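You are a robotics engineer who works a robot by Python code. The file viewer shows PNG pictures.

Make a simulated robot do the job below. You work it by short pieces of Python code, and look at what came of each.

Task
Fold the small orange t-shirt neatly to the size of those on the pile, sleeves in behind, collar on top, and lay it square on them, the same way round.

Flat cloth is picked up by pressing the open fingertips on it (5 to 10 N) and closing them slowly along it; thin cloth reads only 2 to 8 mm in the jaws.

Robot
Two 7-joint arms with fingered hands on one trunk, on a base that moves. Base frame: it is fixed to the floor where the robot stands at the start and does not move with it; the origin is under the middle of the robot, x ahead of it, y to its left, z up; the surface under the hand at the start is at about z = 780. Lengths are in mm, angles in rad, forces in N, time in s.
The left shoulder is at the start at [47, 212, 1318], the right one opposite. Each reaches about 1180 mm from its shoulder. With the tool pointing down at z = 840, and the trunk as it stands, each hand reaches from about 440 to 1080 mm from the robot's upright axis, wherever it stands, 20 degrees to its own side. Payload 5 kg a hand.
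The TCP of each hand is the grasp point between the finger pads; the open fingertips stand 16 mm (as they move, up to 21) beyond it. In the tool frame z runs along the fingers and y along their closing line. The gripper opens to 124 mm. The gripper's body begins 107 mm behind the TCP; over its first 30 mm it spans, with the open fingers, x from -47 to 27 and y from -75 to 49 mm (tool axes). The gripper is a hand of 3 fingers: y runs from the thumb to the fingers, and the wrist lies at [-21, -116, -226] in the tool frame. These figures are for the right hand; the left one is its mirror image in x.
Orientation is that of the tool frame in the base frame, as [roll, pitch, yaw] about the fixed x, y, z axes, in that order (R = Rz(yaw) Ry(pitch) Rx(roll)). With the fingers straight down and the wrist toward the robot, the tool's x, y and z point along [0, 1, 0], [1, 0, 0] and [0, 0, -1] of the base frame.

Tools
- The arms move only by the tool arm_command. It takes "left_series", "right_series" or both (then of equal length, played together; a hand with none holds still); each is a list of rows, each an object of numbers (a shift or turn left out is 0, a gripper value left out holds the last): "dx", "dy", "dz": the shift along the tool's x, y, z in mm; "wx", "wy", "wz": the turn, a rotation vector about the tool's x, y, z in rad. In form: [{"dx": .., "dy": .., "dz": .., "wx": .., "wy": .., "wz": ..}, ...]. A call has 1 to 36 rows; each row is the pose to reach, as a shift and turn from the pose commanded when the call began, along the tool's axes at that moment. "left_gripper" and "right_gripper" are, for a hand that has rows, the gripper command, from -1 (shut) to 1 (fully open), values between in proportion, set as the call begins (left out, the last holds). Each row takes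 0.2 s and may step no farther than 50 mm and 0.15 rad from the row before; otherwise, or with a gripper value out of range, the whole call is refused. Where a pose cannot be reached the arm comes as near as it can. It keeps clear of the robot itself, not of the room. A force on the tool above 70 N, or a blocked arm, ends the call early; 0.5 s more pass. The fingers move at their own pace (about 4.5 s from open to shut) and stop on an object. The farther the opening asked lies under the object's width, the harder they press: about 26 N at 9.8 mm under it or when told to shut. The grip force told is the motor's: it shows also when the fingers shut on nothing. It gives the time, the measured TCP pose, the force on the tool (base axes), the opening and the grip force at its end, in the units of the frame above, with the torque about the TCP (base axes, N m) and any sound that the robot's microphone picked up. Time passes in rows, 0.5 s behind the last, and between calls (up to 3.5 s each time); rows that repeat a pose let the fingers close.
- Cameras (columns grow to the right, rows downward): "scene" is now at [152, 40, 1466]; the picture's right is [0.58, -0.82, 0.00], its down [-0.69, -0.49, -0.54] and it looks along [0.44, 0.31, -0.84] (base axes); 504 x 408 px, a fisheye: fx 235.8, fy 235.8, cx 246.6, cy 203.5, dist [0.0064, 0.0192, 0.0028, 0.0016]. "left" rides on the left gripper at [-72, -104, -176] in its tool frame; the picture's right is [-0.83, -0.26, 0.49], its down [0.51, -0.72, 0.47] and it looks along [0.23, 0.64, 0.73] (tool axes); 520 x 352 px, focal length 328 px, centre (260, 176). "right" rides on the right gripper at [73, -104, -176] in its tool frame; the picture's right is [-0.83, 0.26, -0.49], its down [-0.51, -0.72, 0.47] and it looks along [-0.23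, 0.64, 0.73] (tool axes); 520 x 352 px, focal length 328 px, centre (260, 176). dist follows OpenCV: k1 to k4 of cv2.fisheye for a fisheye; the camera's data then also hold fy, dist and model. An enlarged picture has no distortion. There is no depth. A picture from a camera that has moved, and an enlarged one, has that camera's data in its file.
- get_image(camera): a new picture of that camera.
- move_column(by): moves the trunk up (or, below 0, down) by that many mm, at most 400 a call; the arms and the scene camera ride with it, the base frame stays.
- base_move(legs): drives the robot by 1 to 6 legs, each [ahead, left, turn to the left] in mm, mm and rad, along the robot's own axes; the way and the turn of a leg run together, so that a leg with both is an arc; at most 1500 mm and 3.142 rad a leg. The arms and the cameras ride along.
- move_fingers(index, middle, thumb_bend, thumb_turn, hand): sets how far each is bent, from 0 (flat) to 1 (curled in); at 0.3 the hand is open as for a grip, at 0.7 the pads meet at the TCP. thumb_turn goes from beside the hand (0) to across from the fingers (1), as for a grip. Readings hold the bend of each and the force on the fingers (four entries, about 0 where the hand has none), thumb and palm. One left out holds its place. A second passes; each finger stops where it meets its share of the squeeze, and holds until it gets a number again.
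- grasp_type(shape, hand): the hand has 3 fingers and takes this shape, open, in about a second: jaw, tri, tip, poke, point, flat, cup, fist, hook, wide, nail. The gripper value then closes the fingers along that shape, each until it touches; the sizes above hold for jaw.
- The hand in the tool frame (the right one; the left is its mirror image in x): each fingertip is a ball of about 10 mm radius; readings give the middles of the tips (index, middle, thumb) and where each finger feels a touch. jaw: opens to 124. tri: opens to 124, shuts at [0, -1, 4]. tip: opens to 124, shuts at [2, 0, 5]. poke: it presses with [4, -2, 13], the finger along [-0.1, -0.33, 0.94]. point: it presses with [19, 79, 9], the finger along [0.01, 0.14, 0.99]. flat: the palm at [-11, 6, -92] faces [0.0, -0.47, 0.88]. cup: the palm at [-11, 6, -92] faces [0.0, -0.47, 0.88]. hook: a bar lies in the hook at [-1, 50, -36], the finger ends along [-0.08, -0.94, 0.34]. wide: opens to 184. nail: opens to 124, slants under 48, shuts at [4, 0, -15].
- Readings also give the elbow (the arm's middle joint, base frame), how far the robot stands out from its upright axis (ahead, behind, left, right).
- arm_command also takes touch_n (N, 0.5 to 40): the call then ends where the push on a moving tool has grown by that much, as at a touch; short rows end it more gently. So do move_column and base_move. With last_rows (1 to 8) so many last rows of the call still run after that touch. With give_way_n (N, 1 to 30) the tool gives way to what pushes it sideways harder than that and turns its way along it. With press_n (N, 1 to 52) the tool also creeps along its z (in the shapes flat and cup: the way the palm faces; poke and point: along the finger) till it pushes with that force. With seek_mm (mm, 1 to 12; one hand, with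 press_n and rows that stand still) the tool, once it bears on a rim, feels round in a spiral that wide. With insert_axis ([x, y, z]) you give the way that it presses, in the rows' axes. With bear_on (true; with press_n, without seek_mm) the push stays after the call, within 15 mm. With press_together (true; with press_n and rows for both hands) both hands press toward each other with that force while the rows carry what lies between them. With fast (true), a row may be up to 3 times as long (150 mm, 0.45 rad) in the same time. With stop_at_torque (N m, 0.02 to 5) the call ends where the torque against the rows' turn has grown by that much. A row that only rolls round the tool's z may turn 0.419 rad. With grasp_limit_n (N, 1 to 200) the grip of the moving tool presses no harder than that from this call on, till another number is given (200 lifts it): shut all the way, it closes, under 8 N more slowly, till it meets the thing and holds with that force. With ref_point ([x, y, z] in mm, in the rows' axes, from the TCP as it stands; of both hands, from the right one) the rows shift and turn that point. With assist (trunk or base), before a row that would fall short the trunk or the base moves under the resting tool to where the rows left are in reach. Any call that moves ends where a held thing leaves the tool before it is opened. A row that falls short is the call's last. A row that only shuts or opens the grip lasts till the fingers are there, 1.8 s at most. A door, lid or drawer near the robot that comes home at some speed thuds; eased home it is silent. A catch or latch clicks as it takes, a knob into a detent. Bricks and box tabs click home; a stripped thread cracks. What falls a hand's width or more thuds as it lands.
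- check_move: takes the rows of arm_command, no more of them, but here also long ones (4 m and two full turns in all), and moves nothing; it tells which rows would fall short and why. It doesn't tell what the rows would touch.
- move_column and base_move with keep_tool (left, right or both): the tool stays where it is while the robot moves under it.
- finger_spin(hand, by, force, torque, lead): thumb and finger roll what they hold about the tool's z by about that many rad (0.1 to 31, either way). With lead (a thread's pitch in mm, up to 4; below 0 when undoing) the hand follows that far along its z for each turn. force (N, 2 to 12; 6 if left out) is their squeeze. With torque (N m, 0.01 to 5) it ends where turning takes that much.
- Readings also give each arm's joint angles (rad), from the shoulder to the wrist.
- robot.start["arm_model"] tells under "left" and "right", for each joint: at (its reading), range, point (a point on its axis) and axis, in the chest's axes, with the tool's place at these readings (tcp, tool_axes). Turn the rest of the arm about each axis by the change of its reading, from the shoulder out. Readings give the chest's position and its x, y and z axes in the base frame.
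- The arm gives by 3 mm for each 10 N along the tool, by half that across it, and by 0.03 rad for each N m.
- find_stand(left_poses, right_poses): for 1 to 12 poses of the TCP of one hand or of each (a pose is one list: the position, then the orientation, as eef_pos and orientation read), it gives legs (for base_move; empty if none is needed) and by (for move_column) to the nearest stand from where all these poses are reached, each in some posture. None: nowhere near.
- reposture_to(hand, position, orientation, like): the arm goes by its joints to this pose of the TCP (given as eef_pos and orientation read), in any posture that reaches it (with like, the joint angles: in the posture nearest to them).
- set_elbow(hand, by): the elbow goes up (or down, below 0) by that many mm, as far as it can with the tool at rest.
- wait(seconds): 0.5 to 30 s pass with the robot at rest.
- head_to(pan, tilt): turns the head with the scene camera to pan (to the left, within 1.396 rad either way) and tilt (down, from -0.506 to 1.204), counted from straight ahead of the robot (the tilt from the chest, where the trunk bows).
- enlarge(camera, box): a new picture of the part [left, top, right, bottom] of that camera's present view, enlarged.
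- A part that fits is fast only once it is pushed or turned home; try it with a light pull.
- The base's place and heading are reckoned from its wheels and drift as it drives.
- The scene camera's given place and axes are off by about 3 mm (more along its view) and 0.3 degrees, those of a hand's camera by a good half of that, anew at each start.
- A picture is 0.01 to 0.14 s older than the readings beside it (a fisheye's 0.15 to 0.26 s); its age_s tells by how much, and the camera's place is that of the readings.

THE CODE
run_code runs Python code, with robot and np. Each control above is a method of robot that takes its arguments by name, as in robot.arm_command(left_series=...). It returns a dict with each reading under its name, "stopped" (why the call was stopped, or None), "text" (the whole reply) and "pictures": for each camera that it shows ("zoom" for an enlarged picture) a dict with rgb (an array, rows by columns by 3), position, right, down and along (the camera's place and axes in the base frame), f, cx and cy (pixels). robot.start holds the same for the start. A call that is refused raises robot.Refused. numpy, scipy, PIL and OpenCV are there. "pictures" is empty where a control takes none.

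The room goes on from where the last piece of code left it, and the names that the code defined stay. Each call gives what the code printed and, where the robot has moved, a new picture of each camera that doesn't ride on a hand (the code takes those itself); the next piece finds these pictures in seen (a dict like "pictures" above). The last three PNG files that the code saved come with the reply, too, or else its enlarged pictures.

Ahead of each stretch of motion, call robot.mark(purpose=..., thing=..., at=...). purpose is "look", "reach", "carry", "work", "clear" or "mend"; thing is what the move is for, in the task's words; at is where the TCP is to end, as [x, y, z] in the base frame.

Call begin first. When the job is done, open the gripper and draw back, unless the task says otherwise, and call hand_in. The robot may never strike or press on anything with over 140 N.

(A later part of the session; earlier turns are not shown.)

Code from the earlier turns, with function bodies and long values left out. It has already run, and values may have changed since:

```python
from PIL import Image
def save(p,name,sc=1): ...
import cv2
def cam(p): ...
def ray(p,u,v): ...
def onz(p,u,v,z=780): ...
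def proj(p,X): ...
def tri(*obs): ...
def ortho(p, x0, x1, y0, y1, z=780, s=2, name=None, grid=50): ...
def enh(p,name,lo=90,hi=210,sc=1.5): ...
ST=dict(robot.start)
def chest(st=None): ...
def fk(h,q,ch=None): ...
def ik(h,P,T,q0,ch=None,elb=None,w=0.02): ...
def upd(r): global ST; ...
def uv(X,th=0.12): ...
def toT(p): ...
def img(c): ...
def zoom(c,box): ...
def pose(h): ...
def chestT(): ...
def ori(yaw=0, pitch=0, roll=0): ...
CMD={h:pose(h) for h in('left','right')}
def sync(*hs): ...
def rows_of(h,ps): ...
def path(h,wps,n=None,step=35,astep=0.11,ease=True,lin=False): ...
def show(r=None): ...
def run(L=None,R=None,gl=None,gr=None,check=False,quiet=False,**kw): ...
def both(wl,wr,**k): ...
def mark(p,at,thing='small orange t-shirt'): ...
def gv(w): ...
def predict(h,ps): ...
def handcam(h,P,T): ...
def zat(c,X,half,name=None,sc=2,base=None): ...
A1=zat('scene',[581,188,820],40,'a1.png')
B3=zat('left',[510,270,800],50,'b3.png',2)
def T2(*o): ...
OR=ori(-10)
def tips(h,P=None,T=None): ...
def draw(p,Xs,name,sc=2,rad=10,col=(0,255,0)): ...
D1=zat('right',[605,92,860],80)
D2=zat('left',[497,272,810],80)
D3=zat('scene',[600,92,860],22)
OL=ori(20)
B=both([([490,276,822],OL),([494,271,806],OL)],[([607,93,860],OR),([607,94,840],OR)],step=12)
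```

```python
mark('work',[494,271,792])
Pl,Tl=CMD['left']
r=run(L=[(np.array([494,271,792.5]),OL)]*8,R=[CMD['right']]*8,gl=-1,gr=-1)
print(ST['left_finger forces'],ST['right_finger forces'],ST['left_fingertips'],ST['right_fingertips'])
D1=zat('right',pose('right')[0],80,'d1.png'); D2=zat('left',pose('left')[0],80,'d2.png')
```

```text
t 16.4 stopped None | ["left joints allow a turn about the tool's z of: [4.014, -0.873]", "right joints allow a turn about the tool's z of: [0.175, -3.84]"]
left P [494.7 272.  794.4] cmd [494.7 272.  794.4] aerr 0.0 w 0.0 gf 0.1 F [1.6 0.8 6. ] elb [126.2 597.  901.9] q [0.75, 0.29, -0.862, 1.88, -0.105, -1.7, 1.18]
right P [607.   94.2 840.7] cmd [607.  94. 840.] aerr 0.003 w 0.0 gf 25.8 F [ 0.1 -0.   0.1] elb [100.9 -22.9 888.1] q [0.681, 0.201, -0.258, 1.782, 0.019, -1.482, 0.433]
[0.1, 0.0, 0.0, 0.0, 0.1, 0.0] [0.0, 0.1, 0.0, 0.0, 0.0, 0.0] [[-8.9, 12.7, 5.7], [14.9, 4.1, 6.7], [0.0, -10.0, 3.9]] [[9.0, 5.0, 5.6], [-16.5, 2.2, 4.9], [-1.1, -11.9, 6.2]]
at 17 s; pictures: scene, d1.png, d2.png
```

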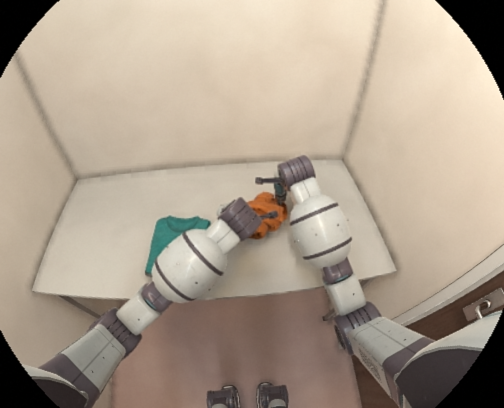

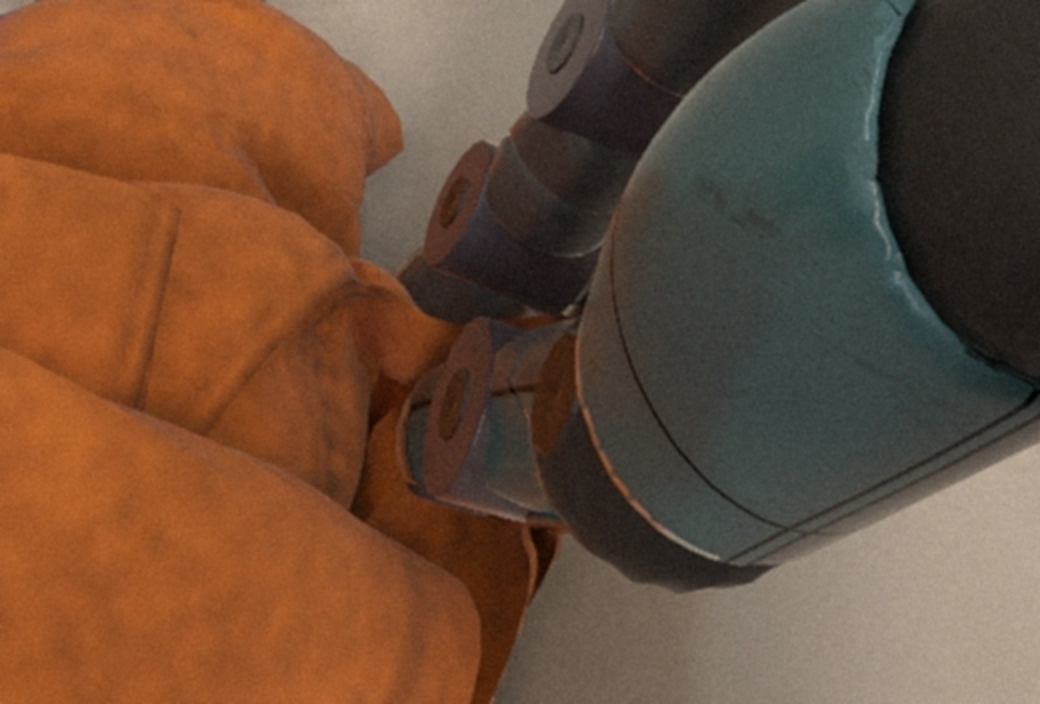

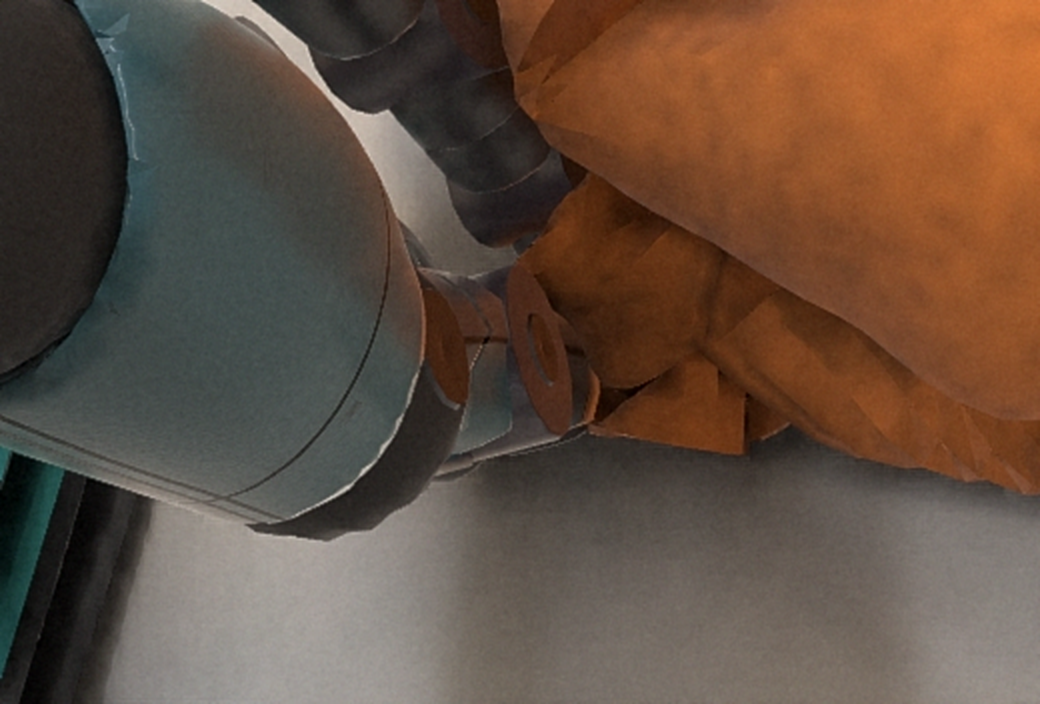

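```python
B=both([([496,272,830],OL),([520,290,950],ori(5,12)),([540,300,1120],ori(-10,35))],[([605,94,870],OR),([575,70,970],ori(-3,12)),([540,40,1120],ori(10,35))],step=25)
run(**B,check=True); print(len(B['L']))
mark('work',[540,300,1120])
r=run(**B)
print(ST['left_fingertips'],ST['right_fingertips'])
A1=zat('scene',[540,170,950],75,'a1.png')
```

```text
every row is in reach
left fingertips at the last pose, as now bent (base frame): [[515.0, 350.0, 1118.0], [507.0, 378.0, 1114.0], [505.0, 364.0, 1117.0]]
right fingertips at the last pose, as now bent (base frame): [[536.0, 113.0, 1119.0], [540.0, 90.0, 1117.0], [525.0, 101.0, 1110.0]]
15
t 21.7 stopped None | ["left joints allow a turn about the tool's z of: [5.061, -1.745]", "right joints allow a turn about the tool's z of: [1.92, -4.189]"]
left P [ 541.8  299.9 1117.1] cmd [ 541.8  299.9 1117.1] aerr 0.0 w 0.0 gf 25.8 F [-0.1  0.  -0.3] elb [ 195.8  710.  1000. ] q [0.991, 0.539, -0.77, 2.306, 0.028, -1.415, 0.85]
right P [ 540.3   40.9 1119.8] cmd [ 540.   40. 1120.] aerr 0.008 w 0.0 gf 26.5 F [ 0.1 -0.2 -0.8] elb [  53.1 -147.5  913.9] q [0.595, 0.461, -0.031, 2.328, 0.403, -1.248, 0.234]
[[-11.2, 12.4, 6.1], [17.0, 1.4, 4.1], [3.2, 2.2, 1.3]] [[8.2, 3.3, 5.3], [-16.1, 0.5, 4.9], [-0.3, -11.8, 4.4]]
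at 22 s; pictures: scene, a1.png
```

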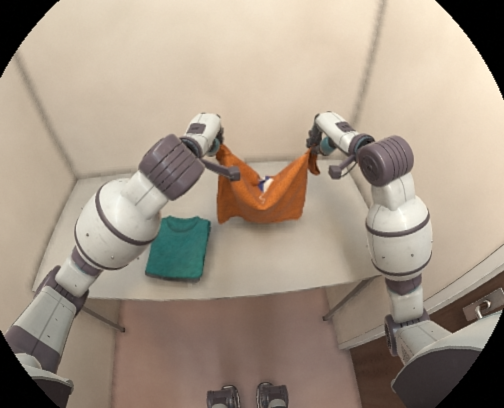

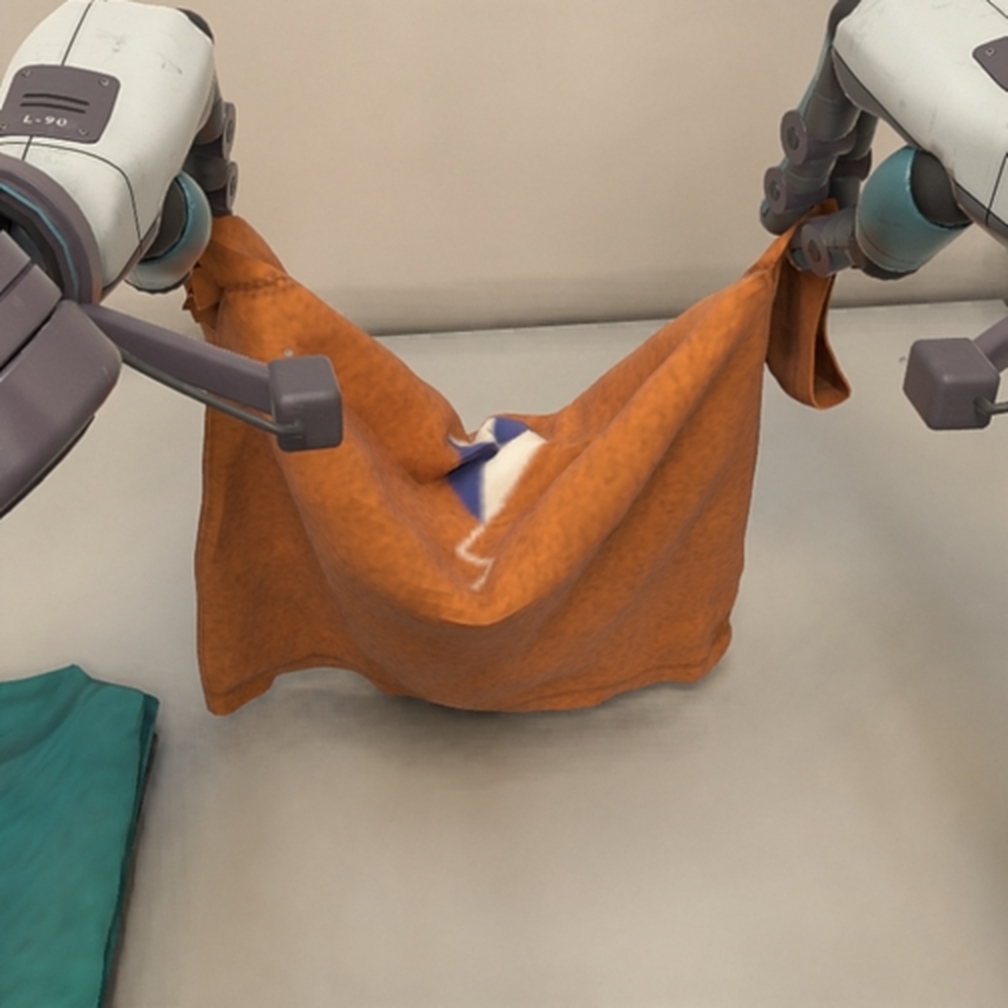

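```python
R3=img('right');L3=img('left')
im=np.concatenate([L3['rgb'],R3['rgb']],1); save({'rgb':im},'hands.png',1.6)
A2=zat('scene',[540,290,1080],28,'a2.png'); A3=zat('scene',[540,50,1080],28,'a3.png')
```

```text
at 23 s; pictures: hands.png, a2.png, a3.png
```

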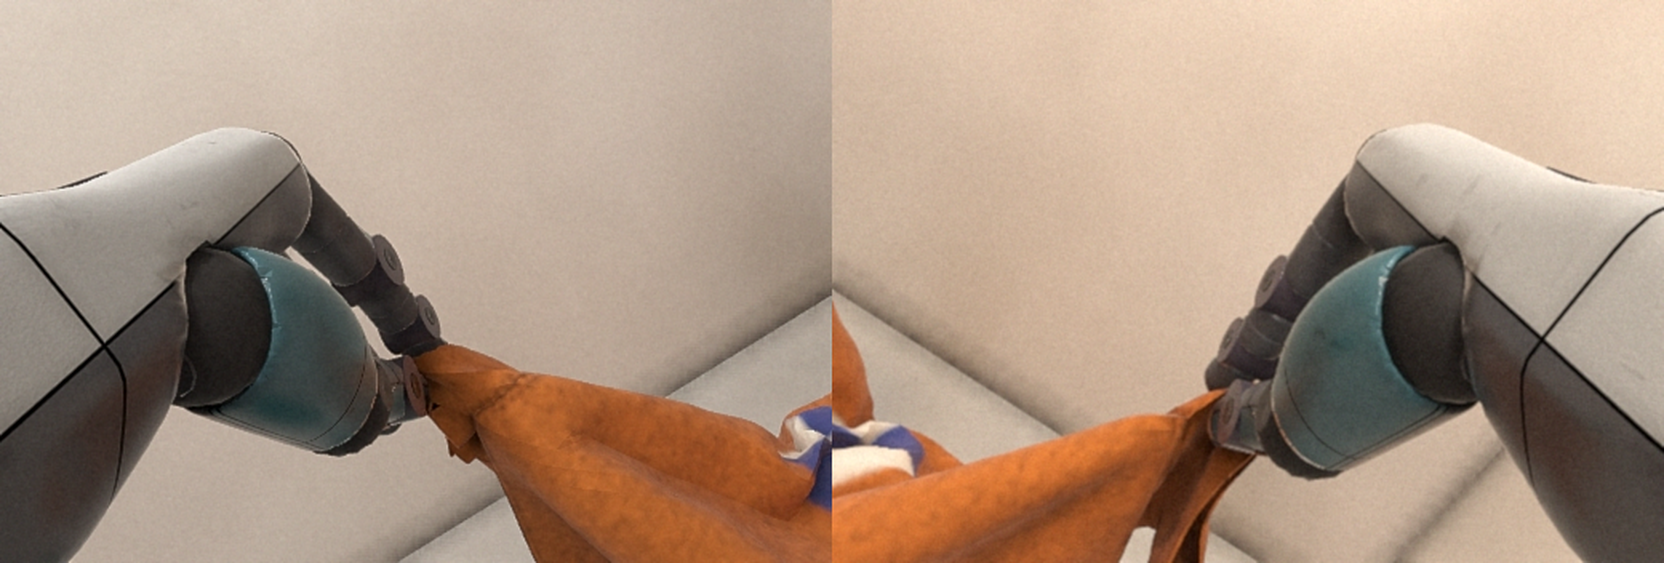

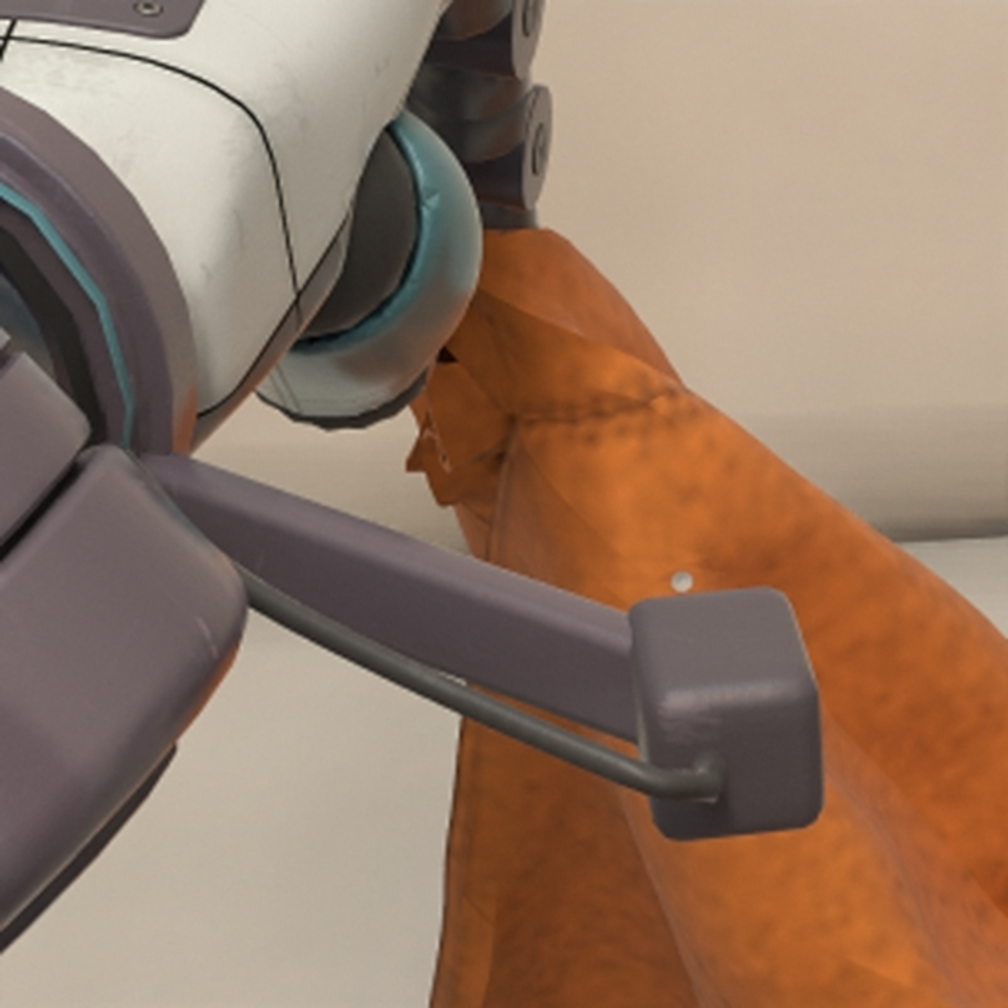

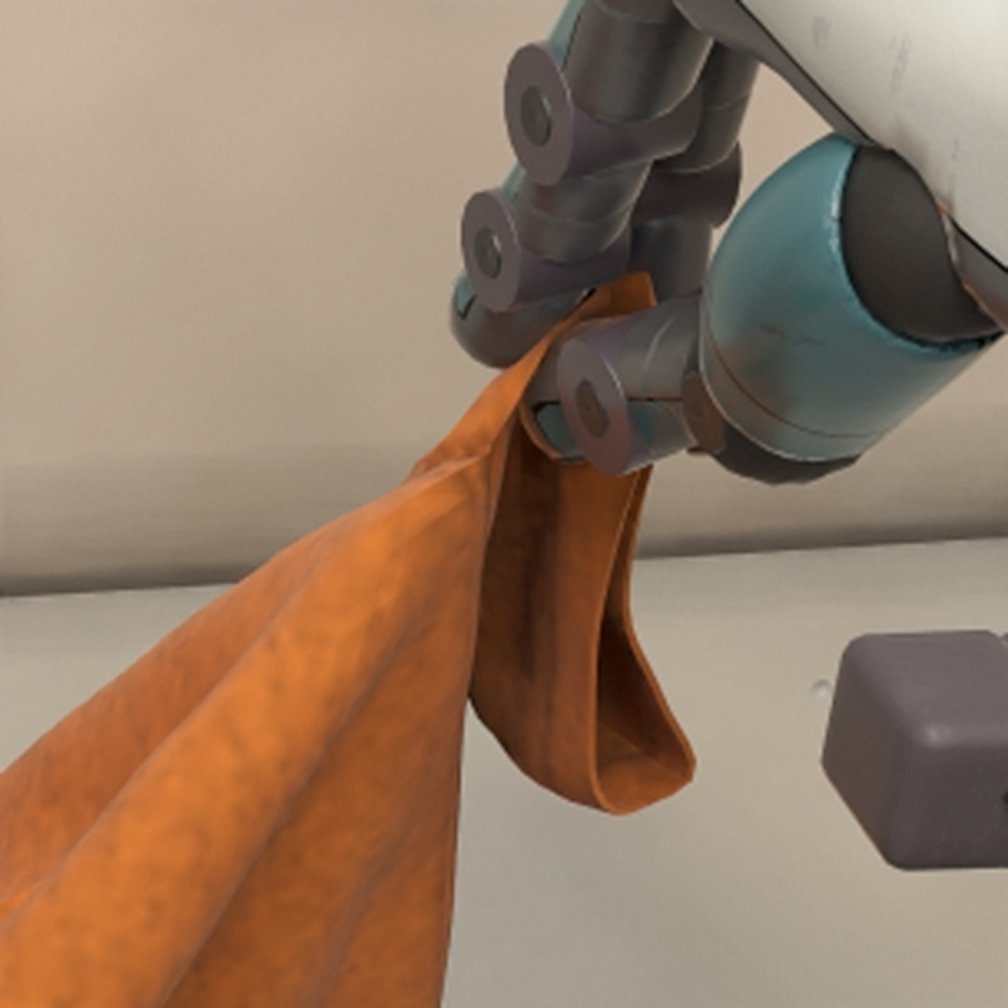

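```python
B=both([([600,305,1160],ori(-10,35)),([800,305,1160],ori(-8,30))],[([600,15,1160],ori(3,35)),([800,-45,1160],ori(-3,30))],step=22)
run(**B,check=True); print(len(B['L']))
mark('work',[800,305,1160])
r=run(**B)
print(ST['left_fingertips'],ST['right_fingertips'])
A1=zat('scene',[800,130,1000],70,'a1.png')
```

```text
every row is in reach
left fingertips at the last pose, as now bent (base frame): [[772.0, 387.0, 1162.0], [762.0, 415.0, 1158.0], [761.0, 401.0, 1161.0]]
right fingertips at the last pose, as now bent (base frame): [[805.0, 58.0, 1158.0], [805.0, 34.0, 1157.0], [792.0, 48.0, 1151.0]]
14
t 26.7 stopped None | ["left joints allow a turn about the tool's z of: [3.491, -2.269]", "right joints allow a turn about the tool's z of: [3.316, -3.316]"]
left P [ 799.8  306.3 1161.9] cmd [ 799.8  306.3 1161.9] aerr 0.0 w 0.0 gf 25.8 F [ 0.2  0.3 -0.4] elb [ 311.1  627.7 1088.9] q [1.318, 0.354, -0.728, 1.604, 0.236, -1.157, 0.654]
right P [ 800.   -44.4 1160.8] cmd [ 800.   -44.4 1160.8] aerr 0.0 w 0.0 gf 25.9 F [ 0.2 -0.1 -0.1] elb [ 244.1 -107.5 1022. ] q [1.101, 0.372, -0.152, 1.611, 0.262, -1.169, 0.202]
[[-11.2, 12.4, 6.1], [17.0, 1.4, 4.1], [3.2, 2.2, 1.3]] [[7.2, 4.1, 5.1], [-16.1, 0.5, 4.9], [-0.3, -11.8, 4.4]]
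at 27 s; pictures: scene, a1.png
```

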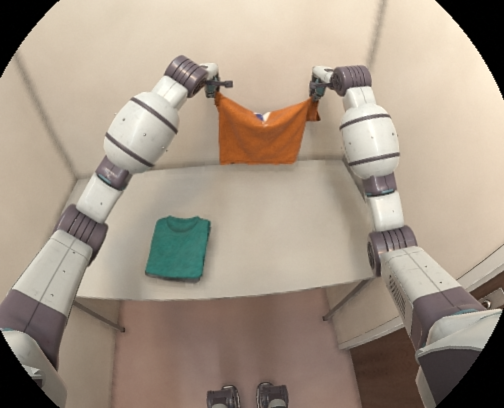

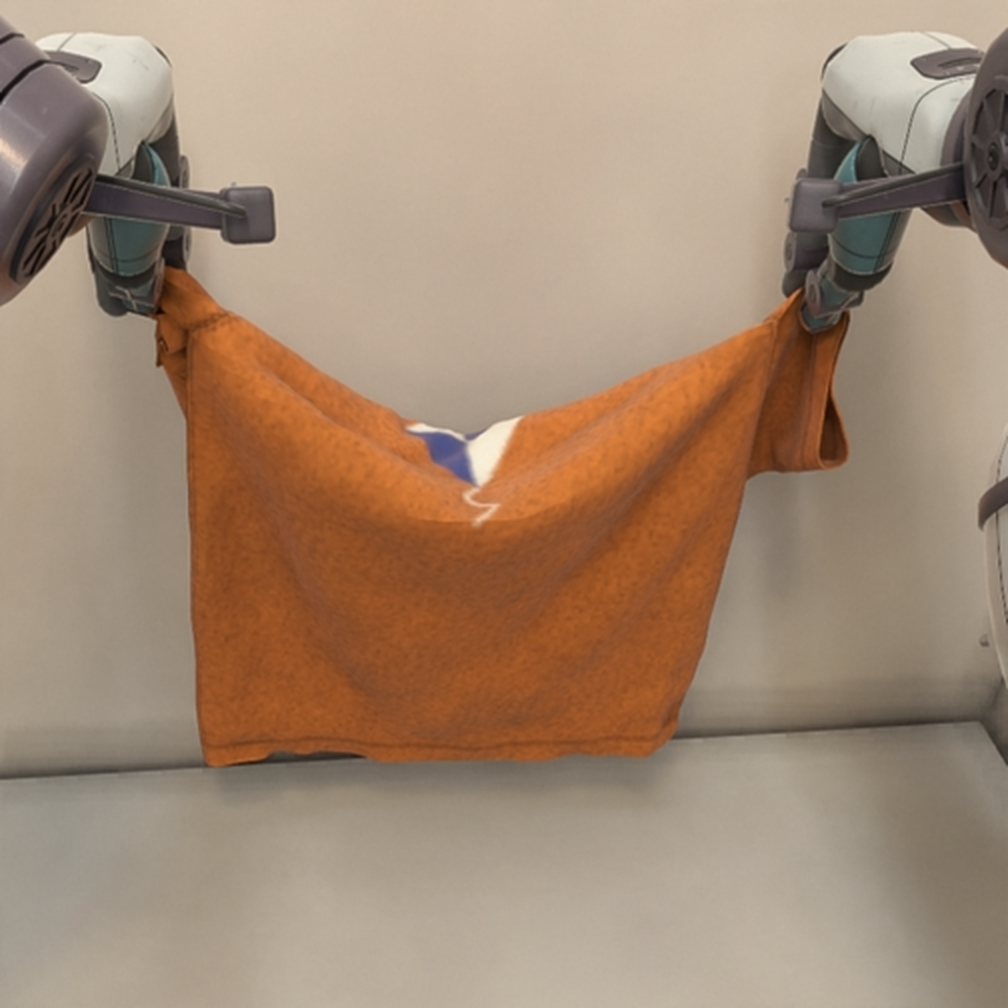

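```python
def onu(p,a,b,u):
    C,d=ray(p,a/2,b/2); return C+d*(u-C[0])/d[0]
for n,(a,b,u) in dict(gl=(165,290,800),gr=(805,300,800),pitL=(192,335,795),pitR=(772,325,800),sag=(480,522,760),sag2=(470,432,820),hemL=(207,765,800),hemR=(655,755,800),hemM=(450,762,800)).items():
    print(n,onu(A1,a,b,u))
```

```text
gl [ 800.   301.7 1171. ]
gr [ 800.   -38.  1153.2]
pitL [ 795.   289.9 1149.9]
pitR [ 800.   -22.6 1140.6]
sag [ 760.   137.7 1055.3]
sag2 [ 820.   136.1 1077.7]
hemL [800.  305.8 862.2]
hemR [800.   -3.6 847.9]
hemM [800.  140.2 852.4]
at 27 s; pictures: none, as the robot has not moved
```

```python
wl=[([792,318,1105],ori(-6,28)),([735,322,1040],ori(-4,23)),([620,322,930],ori(0,14)),([510,322,832],ori(0,5)),([465,322,812],ori(0,0))]
wr=[([792,-68,1105],ori(-6,28)),([735,-73,1040],ori(-8,23)),([620,-73,930],ori(-12,14)),([510,-73,832],ori(-15,5)),([465,-73,812],ori(-15,0))]
B=both(wl,wr,step=22)
run(**B,check=True); print(len(B['L']))
mark('work',[465,322,812])
r=run(**B)
print(ST['left_fingertips'],ST['right_fingertips'])
A1=zat('scene',[620,125,790],70,'a1.png')
```

```text
every row is in reach
left fingertips at the last pose, as now bent (base frame): [[437.0, 365.0, 805.0], [423.0, 392.0, 808.0], [426.0, 378.0, 811.0]]
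right fingertips at the last pose, as now bent (base frame): [[476.0, -12.0, 807.0], [469.0, -35.0, 807.0], [459.0, -18.0, 808.0]]
24
t 35.7 stopped None | ["left joints allow a turn about the tool's z of: [4.363, -1.571]", "right joints allow a turn about the tool's z of: [2.269, -4.014]"]
left P [465.2 321.9 811.4] cmd [465. 322. 812.] aerr 0.002 w 0.0 gf 25.4 F [0.4 0.1 0.1] elb [104.8 696.7 930. ] q [0.73, 0.51, -0.845, 2.051, 0.129, -1.511, 0.948]
right P [464.5 -74.1 812.7] cmd [464.5 -74.1 812.7] aerr 0.0 w 0.0 gf 26.4 F [ 0.   0.3 -0.2] elb [ -61.2 -126.7  880.1] q [0.323, 0.412, 0.007, 2.058, 0.187, -1.421, 0.41]
[[-9.7, 13.5, 5.8], [17.0, 1.4, 4.1], [3.2, 2.2, 1.3]] [[7.2, 4.1, 5.1], [-16.1, 0.5, 4.9], [-0.3, -11.8, 4.4]]
at 36 s; pictures: scene, a1.png
```

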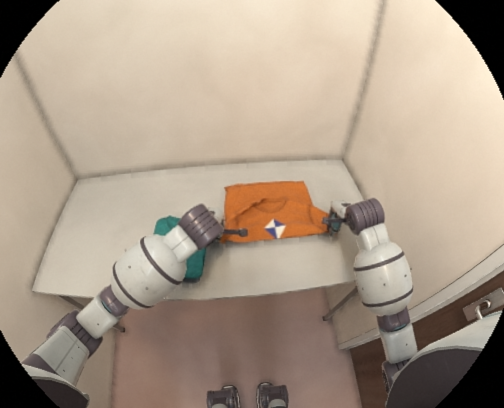

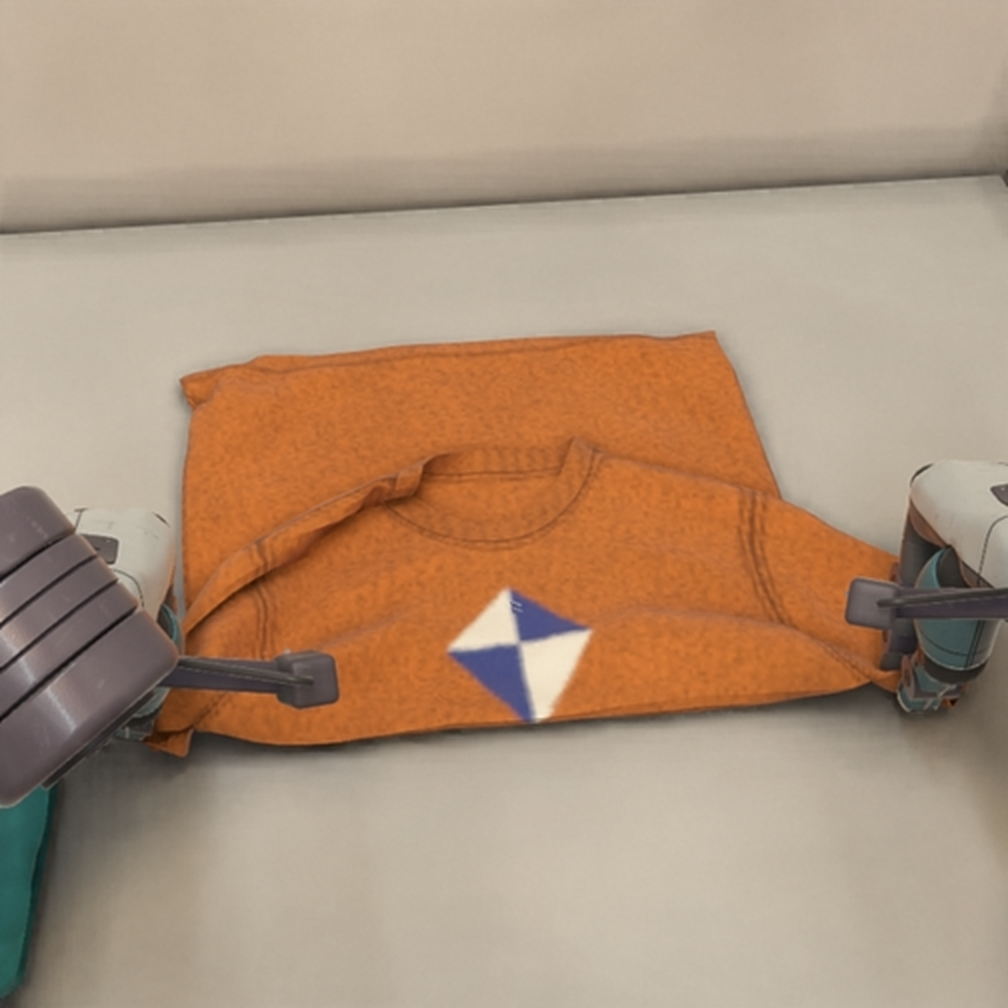

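```python
O=ortho(A1,400,820,-150,420,z=786,s=2,name='o1.png')
D1=zat('right',pose('right')[0]+[30,50,-20],110,'d1.png'); D2=zat('left',pose('left')[0]+[30,-50,-20],110,'d2.png')
```

```text
at 36 s; pictures: o1.png, d1.png, d2.png
```

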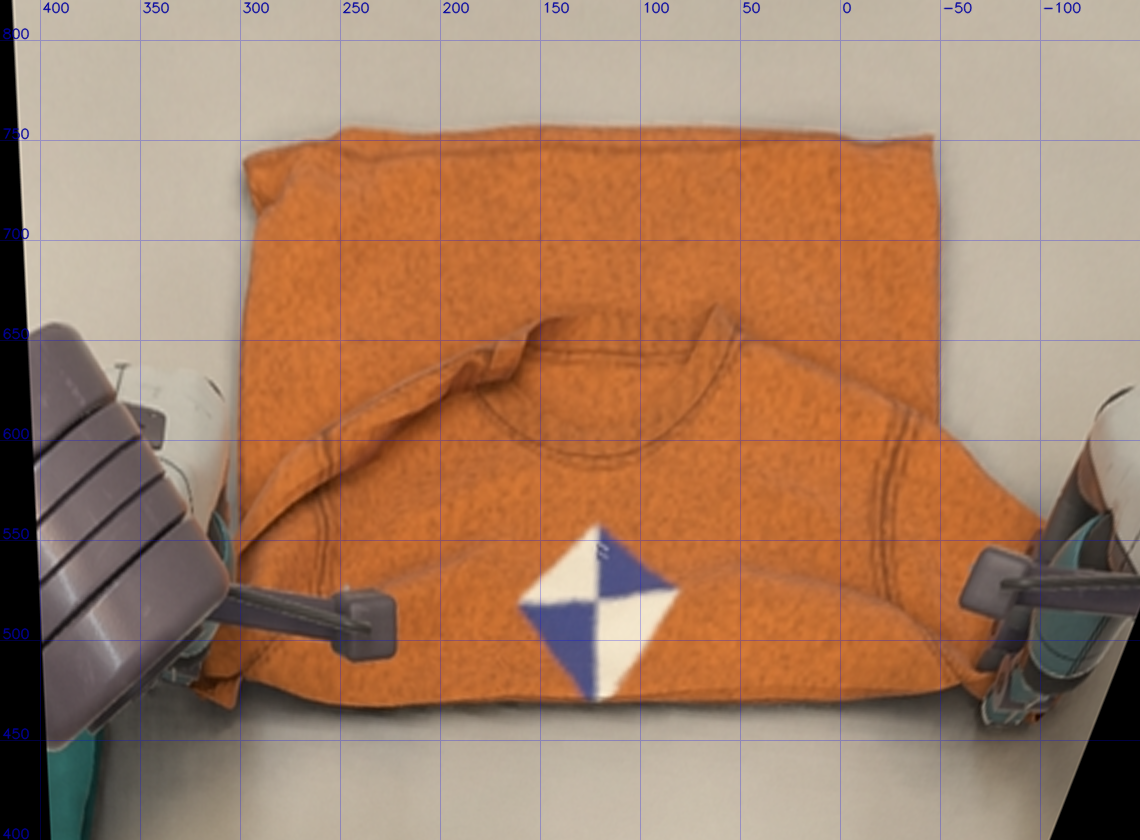

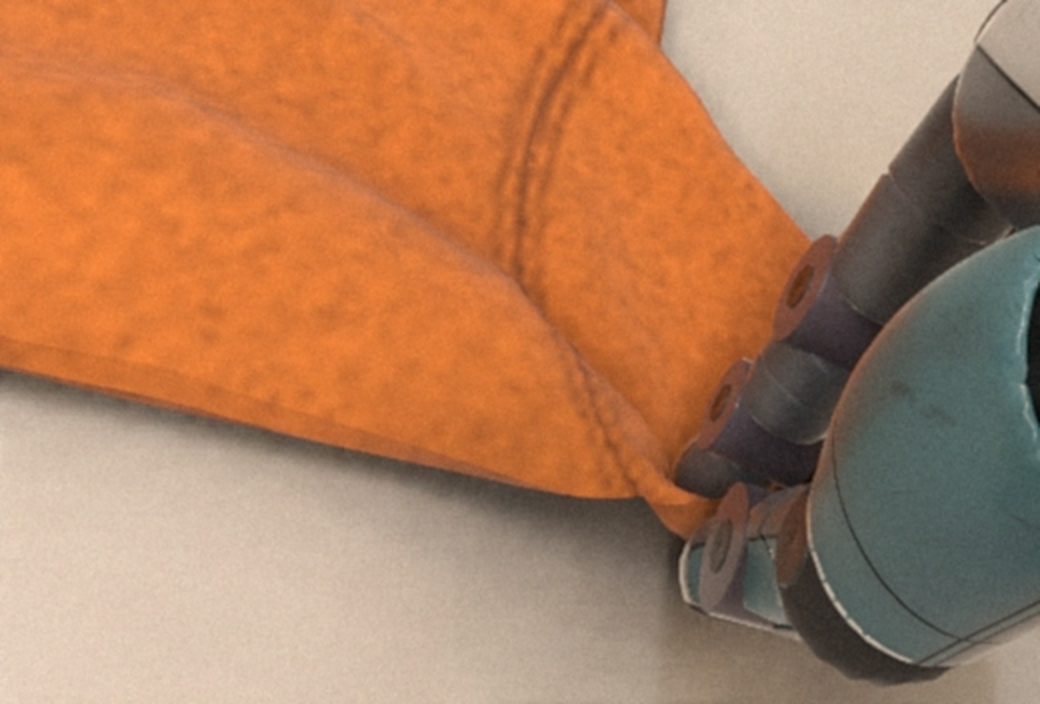

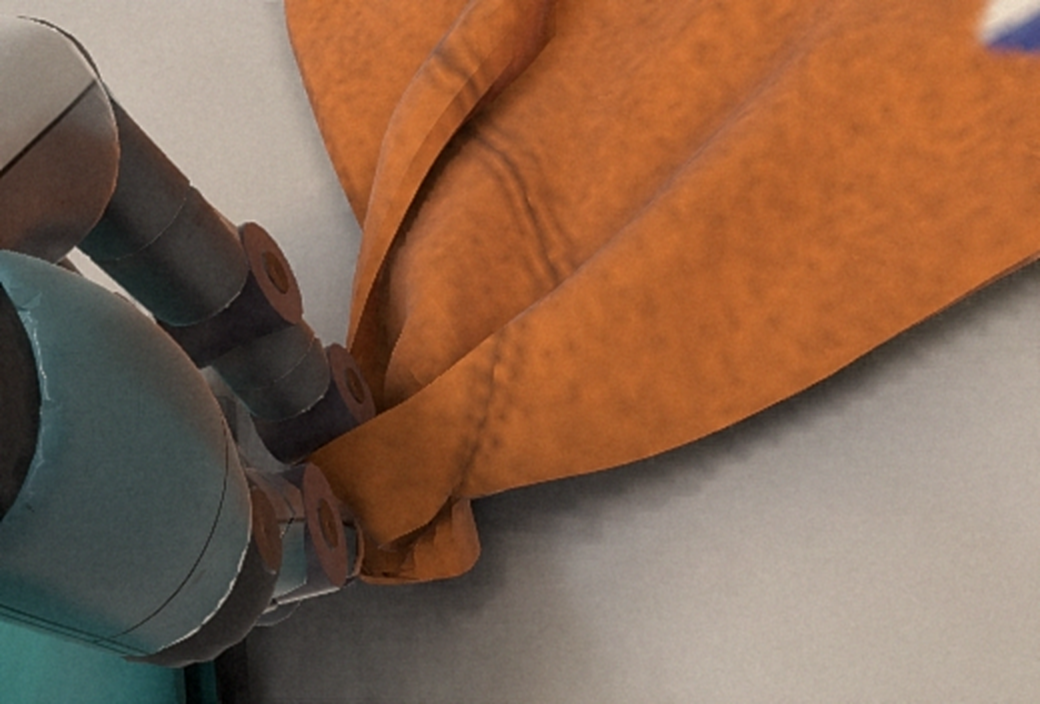

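```python
mark('clear',[465,322,860])
Pl,Tl=CMD['left'];Pr,Tr=CMD['right']
L=[(Pl,Tl)]*3+[(Pl+[0,0,4],Tl),(Pl+[0,0,14],Tl),(Pl+[2,0,32],Tl),(Pl+[8,-2,55],Tl)]
R=[(Pr,Tr)]*3+[(Pr+[0,0,4],Tr),(Pr+[0,0,14],Tr),(Pr+[2,0,32],Tr),(Pr+[8,2,55],Tr)]
CM=dict(CMD); CMD['left']=L[-1];CMD['right']=R[-1]
B=both([([520,300,890],ori(-4)),([600,240,870],ori(-10))],[([520,-55,890],ori(-5)),([610,5,870],ori(8))],step=28)
CMD.update(CM)
B=dict(L=L+B['L'],R=R+B['R']); run(**B,check=True)
r=run(**B,gl=gv(40),gr=gv(40))
A1=zat('scene',[600,125,790],70,'a1.png')
D1=zat('right',[620,40,790],100,'d1.png'); D2=zat('left',[610,210,790],100,'d2.png')
```

```text
every row is in reach
left fingertips at the last pose, as now bent (base frame): [[580.0, 298.0, 863.0], [570.0, 326.0, 865.0], [570.0, 312.0, 868.0]]
right fingertips at the last pose, as now bent (base frame): [[608.0, 85.0, 864.0], [611.0, 61.0, 864.0], [594.0, 72.0, 865.0]]
t 39.9 stopped None | ["left joints allow a turn about the tool's z of: [3.665, -1.047]", "right joints allow a turn about the tool's z of: [1.571, -3.316]"]
left P [600.9 240.5 868.9] cmd [600.9 240.5 868.9] aerr 0.0 w 40.6 gf 0.0 F [ 0.1 -0.2 -0.1] elb [220.4 610.4 971. ] q [1.0, 0.319, -0.85, 1.726, 0.3, -1.433, 0.716]
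right P [611.1   4.6 868.6] cmd [611.1   4.6 868.6] aerr 0.0 w 41.9 gf 0.2 F [-0.  -0.3  0.1] elb [ 102.5 -120.8  922.2] q [0.71, 0.41, -0.185, 1.765, 0.429, -1.41, 0.115]
at 40 s; pictures: scene, a1.png, d1.png, d2.png
```

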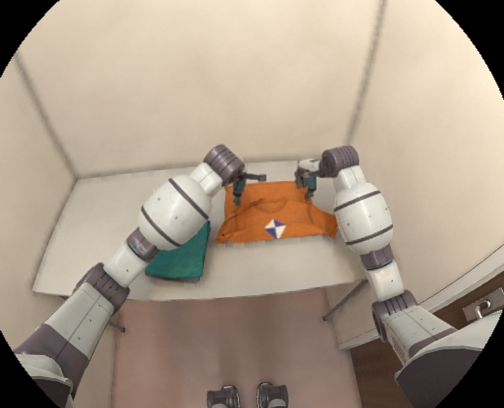

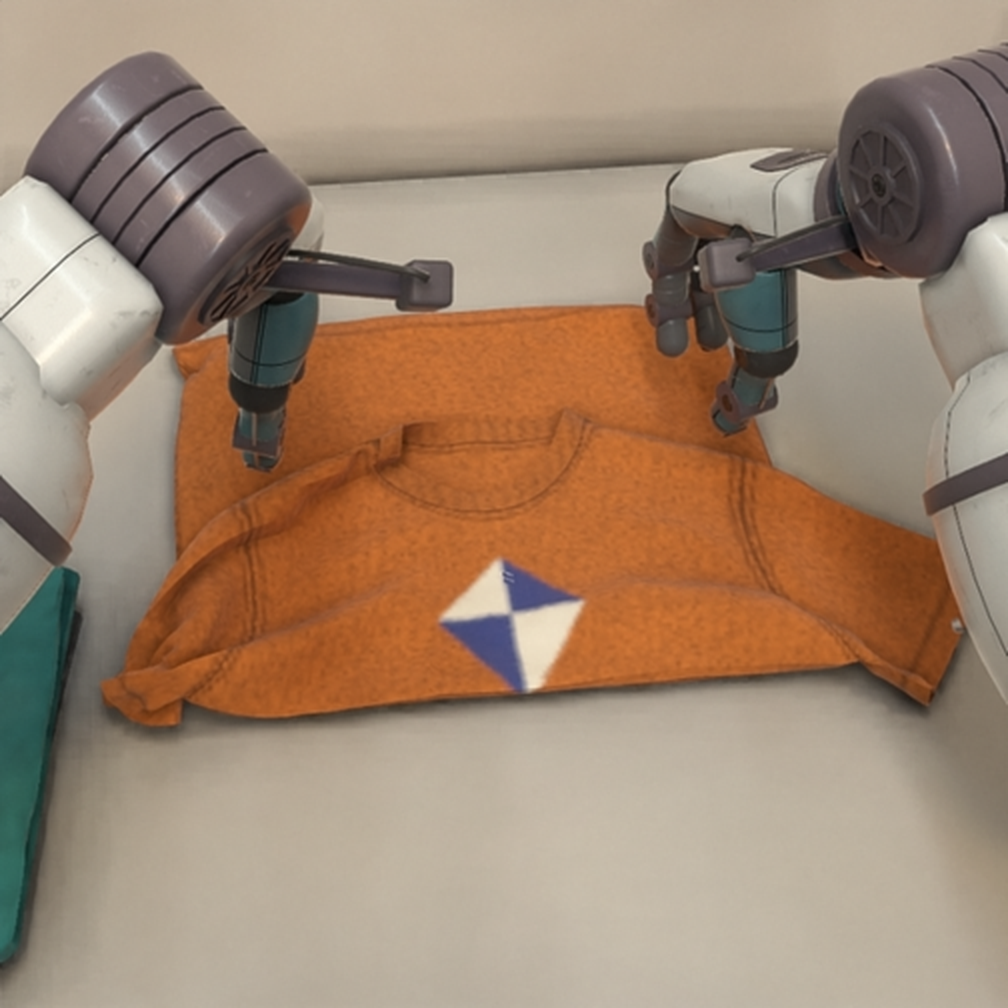

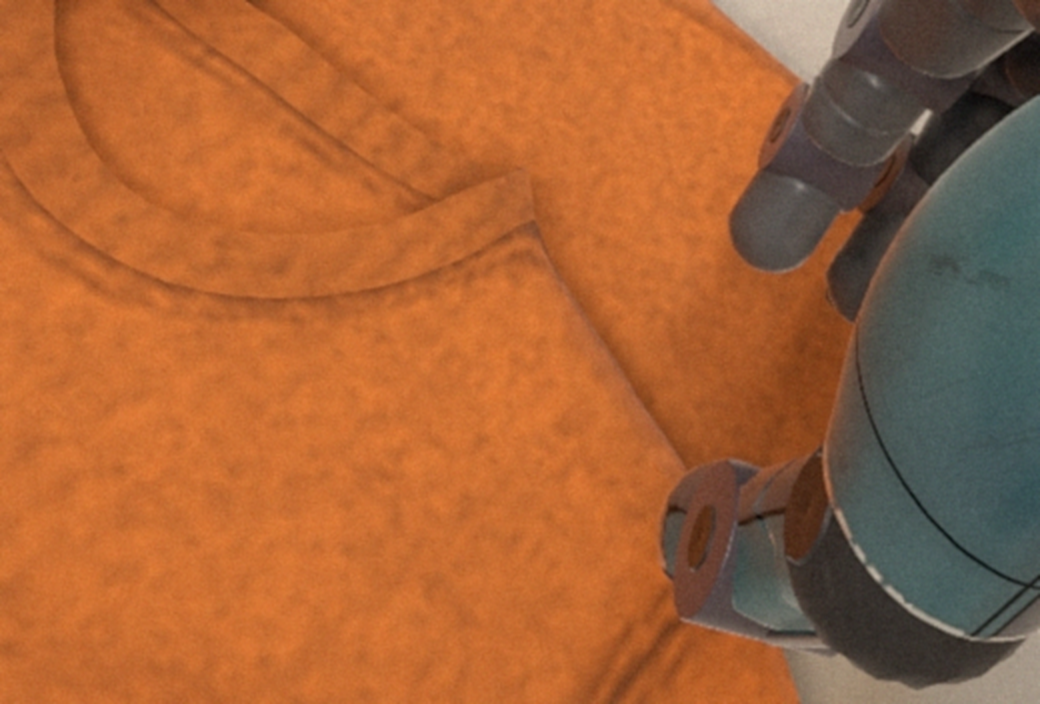

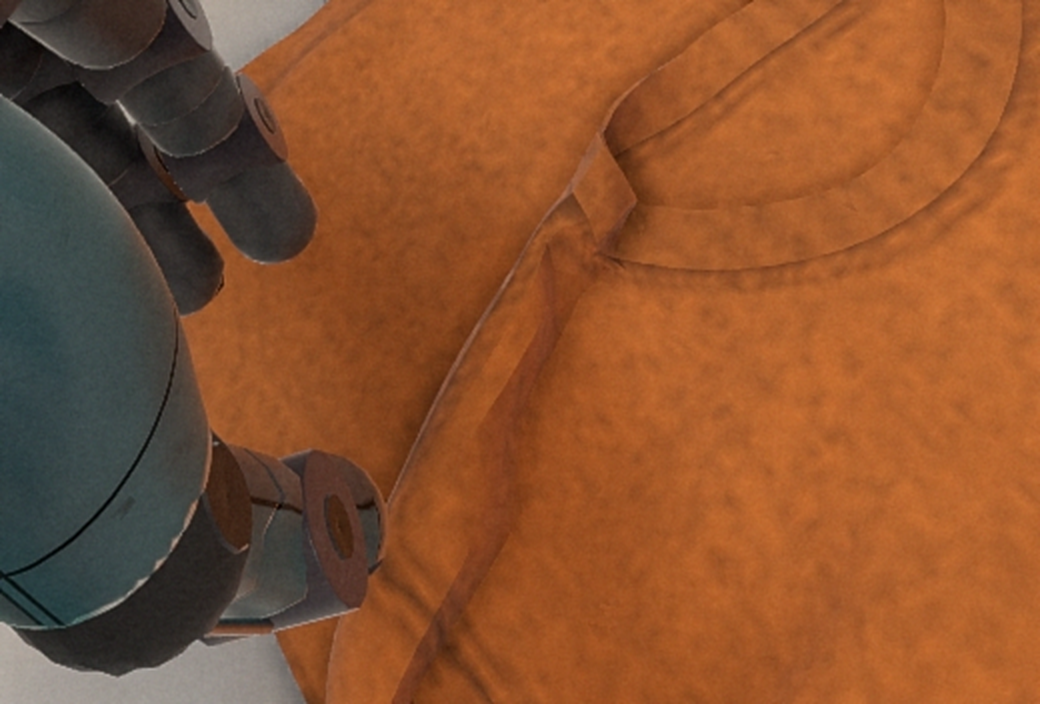

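```python
print(T2((D1,528,170),(A1,566,408)),T2((D1,537,222),(A1,592,424)))
print(T2((D2,602,133),(A1,403,426)),T2((D2,574,194),(A1,375,441)),T2((D2,385,570),(A1,245,500)))
import matplotlib; matplotlib.use('Agg'); import matplotlib.pyplot as plt
def hmap(pa,pb,x0,x1,y0,y1,z0=788,s=3,name='h.png',lo=778,hi=810,rng=(775,815),win=9):
    def g(p,z,off=(0,0)):
        im=ortho(p,x0+off[0],x1+off[0],y0+off[1],y1+off[1],z=z,s=s,grid=0).astype(np.float32)
        a=np.log(im.sum(2)+10); return cv2.GaussianBlur(a,(0,0),0.6*s)-cv2.GaussianBlur(a,(0,0),3*s)
    def ncc(a,b):
        f=lambda x:cv2.GaussianBlur(x,(0,0),win*s/2.5)
        return f(a*b)/np.sqrt(f(a*a)*f(b*b)+1e-12)
    c=np.array([(x0+x1)/2,(y0+y1)/2,z0]); da=c-pa['position'];db=c-pb['position']
    e=da[:2]/da[2]-db[:2]/db[2]; e/=np.linalg.norm(e); nrm=np.array([-e[1],e[0]])
    zs=np.arange(rng[0],rng[1],1.); GA=[g(pa,z) for z in zs]; best=None
    for o in np.arange(-6,6.1,1):
        sc=np.mean(np.max([ncc(GA[i],g(pb,zs[i],nrm*o)) for i in range(0,len(zs),2)],0))
        if best is None or sc>best[0]: best=(sc,o)
    V=np.array([ncc(GA[i],g(pb,zs[i],nrm*best[1])) for i in range(len(zs))])
    Hh=zs[V.argmax(0)]; Hh[V.max(0)<0.5]=np.nan
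    fig,ax=plt.subplots(1,2,figsize=(15,7.5)); ex=[y1,y0,x0,x1]
    ax[0].imshow(ortho(pa,x0,x1,y0,y1,z=z0,s=s,grid=0),extent=ex); m=ax[1].imshow(Hh,extent=ex,vmin=lo,vmax=hi,cmap='turbo'); plt.colorbar(m); plt.tight_layout(); plt.savefig(name,dpi=90); plt.close()
    print(best); return Hh
A2=zat('scene',[620,30,790],24); A3=zat('scene',[615,215,790],24)
H1=hmap(D1,A2,560,690,-50,110,name='h1.png'); H2=hmap(D2,A3,560,690,140,300,name='h2.png')
```

```text
(array([659.3,  63.9, 793.8]), [0.3, 0.3]) (array([645.5,  53. , 795.8]), [2.6, 2.6])
(array([614.5, 167.7, 836.6]), [1.9, 1.9]) (array([616.6, 181.1, 822.2]), [3.7, 3.7]) (array([576.4, 257.3, 824. ]), [4.1, 4.1])
Traceback (most recent call last):
  File "code25", line 4, in <module>
    import matplotlib; matplotlib.use('Agg'); import matplotlib.pyplot as plt
    ^^^^^^^^^^^^^^^^^
ModuleNotFoundError: No module named 'matplotlib'
at 40 s; pictures: none, as the robot has not moved
```

```python
def hmap(pa,pb,x0,x1,y0,y1,z0=788,s=3,name='h.png',lo=778,hi=818,rng=(772,825),win=8,gs=20):
    def g(p,z,off=(0,0)):
        im=ortho(p,x0+off[0],x1+off[0]+1e-6,y0+off[1],y1+off[1]+1e-6,z=z,s=s,grid=0).astype(np.float32)
        a=np.log(im.sum(2)+10); return cv2.GaussianBlur(a,(0,0),0.6*s)-cv2.GaussianBlur(a,(0,0),3*s)
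    def ncc(a,b):
        f=lambda x:cv2.GaussianBlur(x,(0,0),win*s/2.5)
        return f(a*b)/np.sqrt(f(a*a)*f(b*b)+1e-12)
    c=np.array([(x0+x1)/2,(y0+y1)/2,z0]); da=c-pa['position'];db=c-pb['position']
    e=da[:2]/da[2]-db[:2]/db[2]; k=np.linalg.norm(e); e/=k; nrm=np.array([-e[1],e[0]])
    zs=np.arange(rng[0],rng[1],1.); GA=[g(pa,z) for z in zs]; best=None
    for o in np.arange(-6,6.1,1):
        sc=np.mean(np.max([ncc(GA[i],g(pb,zs[i],nrm*o)) for i in range(0,len(zs),2)],0))
        if best is None or sc>best[0]: best=(sc,o)
    V=np.array([ncc(GA[i],g(pb,zs[i],nrm*best[1])) for i in range(len(zs))])
    Hh=zs[V.argmax(0)]; bad=V.max(0)<0.5
    c=cv2.applyColorMap((np.clip((Hh-lo)/(hi-lo),0,1)*255).astype(np.uint8),cv2.COLORMAP_TURBO)[...,::-1].copy(); c[bad]=255
    for r in range(gs*s//2,Hh.shape[0],gs*s):
        for cc in range(gs*s//2,Hh.shape[1],gs*s):
            if not bad[r,cc]: cv2.putText(c,str(int(Hh[r,cc]-780)),(cc-6,r+4),0,0.45,(0,0,0),1,cv2.LINE_AA)
    Image.fromarray(np.concatenate([ortho(pa,x0,x1+1e-6,y0,y1+1e-6,z=z0,s=s,grid=gs),c],1)).save(name)
    print(best,'disp/mm',round(k,2)); Hh[bad]=np.nan; return Hh
A2=zat('scene',[620,30,790],24); A3=zat('scene',[615,215,790],24)
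H1=hmap(D1,A2,560,700,-60,120,name='h1.png'); H2=hmap(D2,A3,560,700,120,300,name='h2.png')
R4=img('right');L4=img('left')
save({'rgb':np.concatenate([L4['rgb'],R4['rgb']],1)},'hands.png',1.6)
```

```text
(np.float32(0.5832782), np.float64(-1.0)) disp/mm 0.41
(np.float32(0.42633784), np.float64(4.0)) disp/mm 0.35
at 40 s; pictures: h1.png, h2.png, hands.png
```

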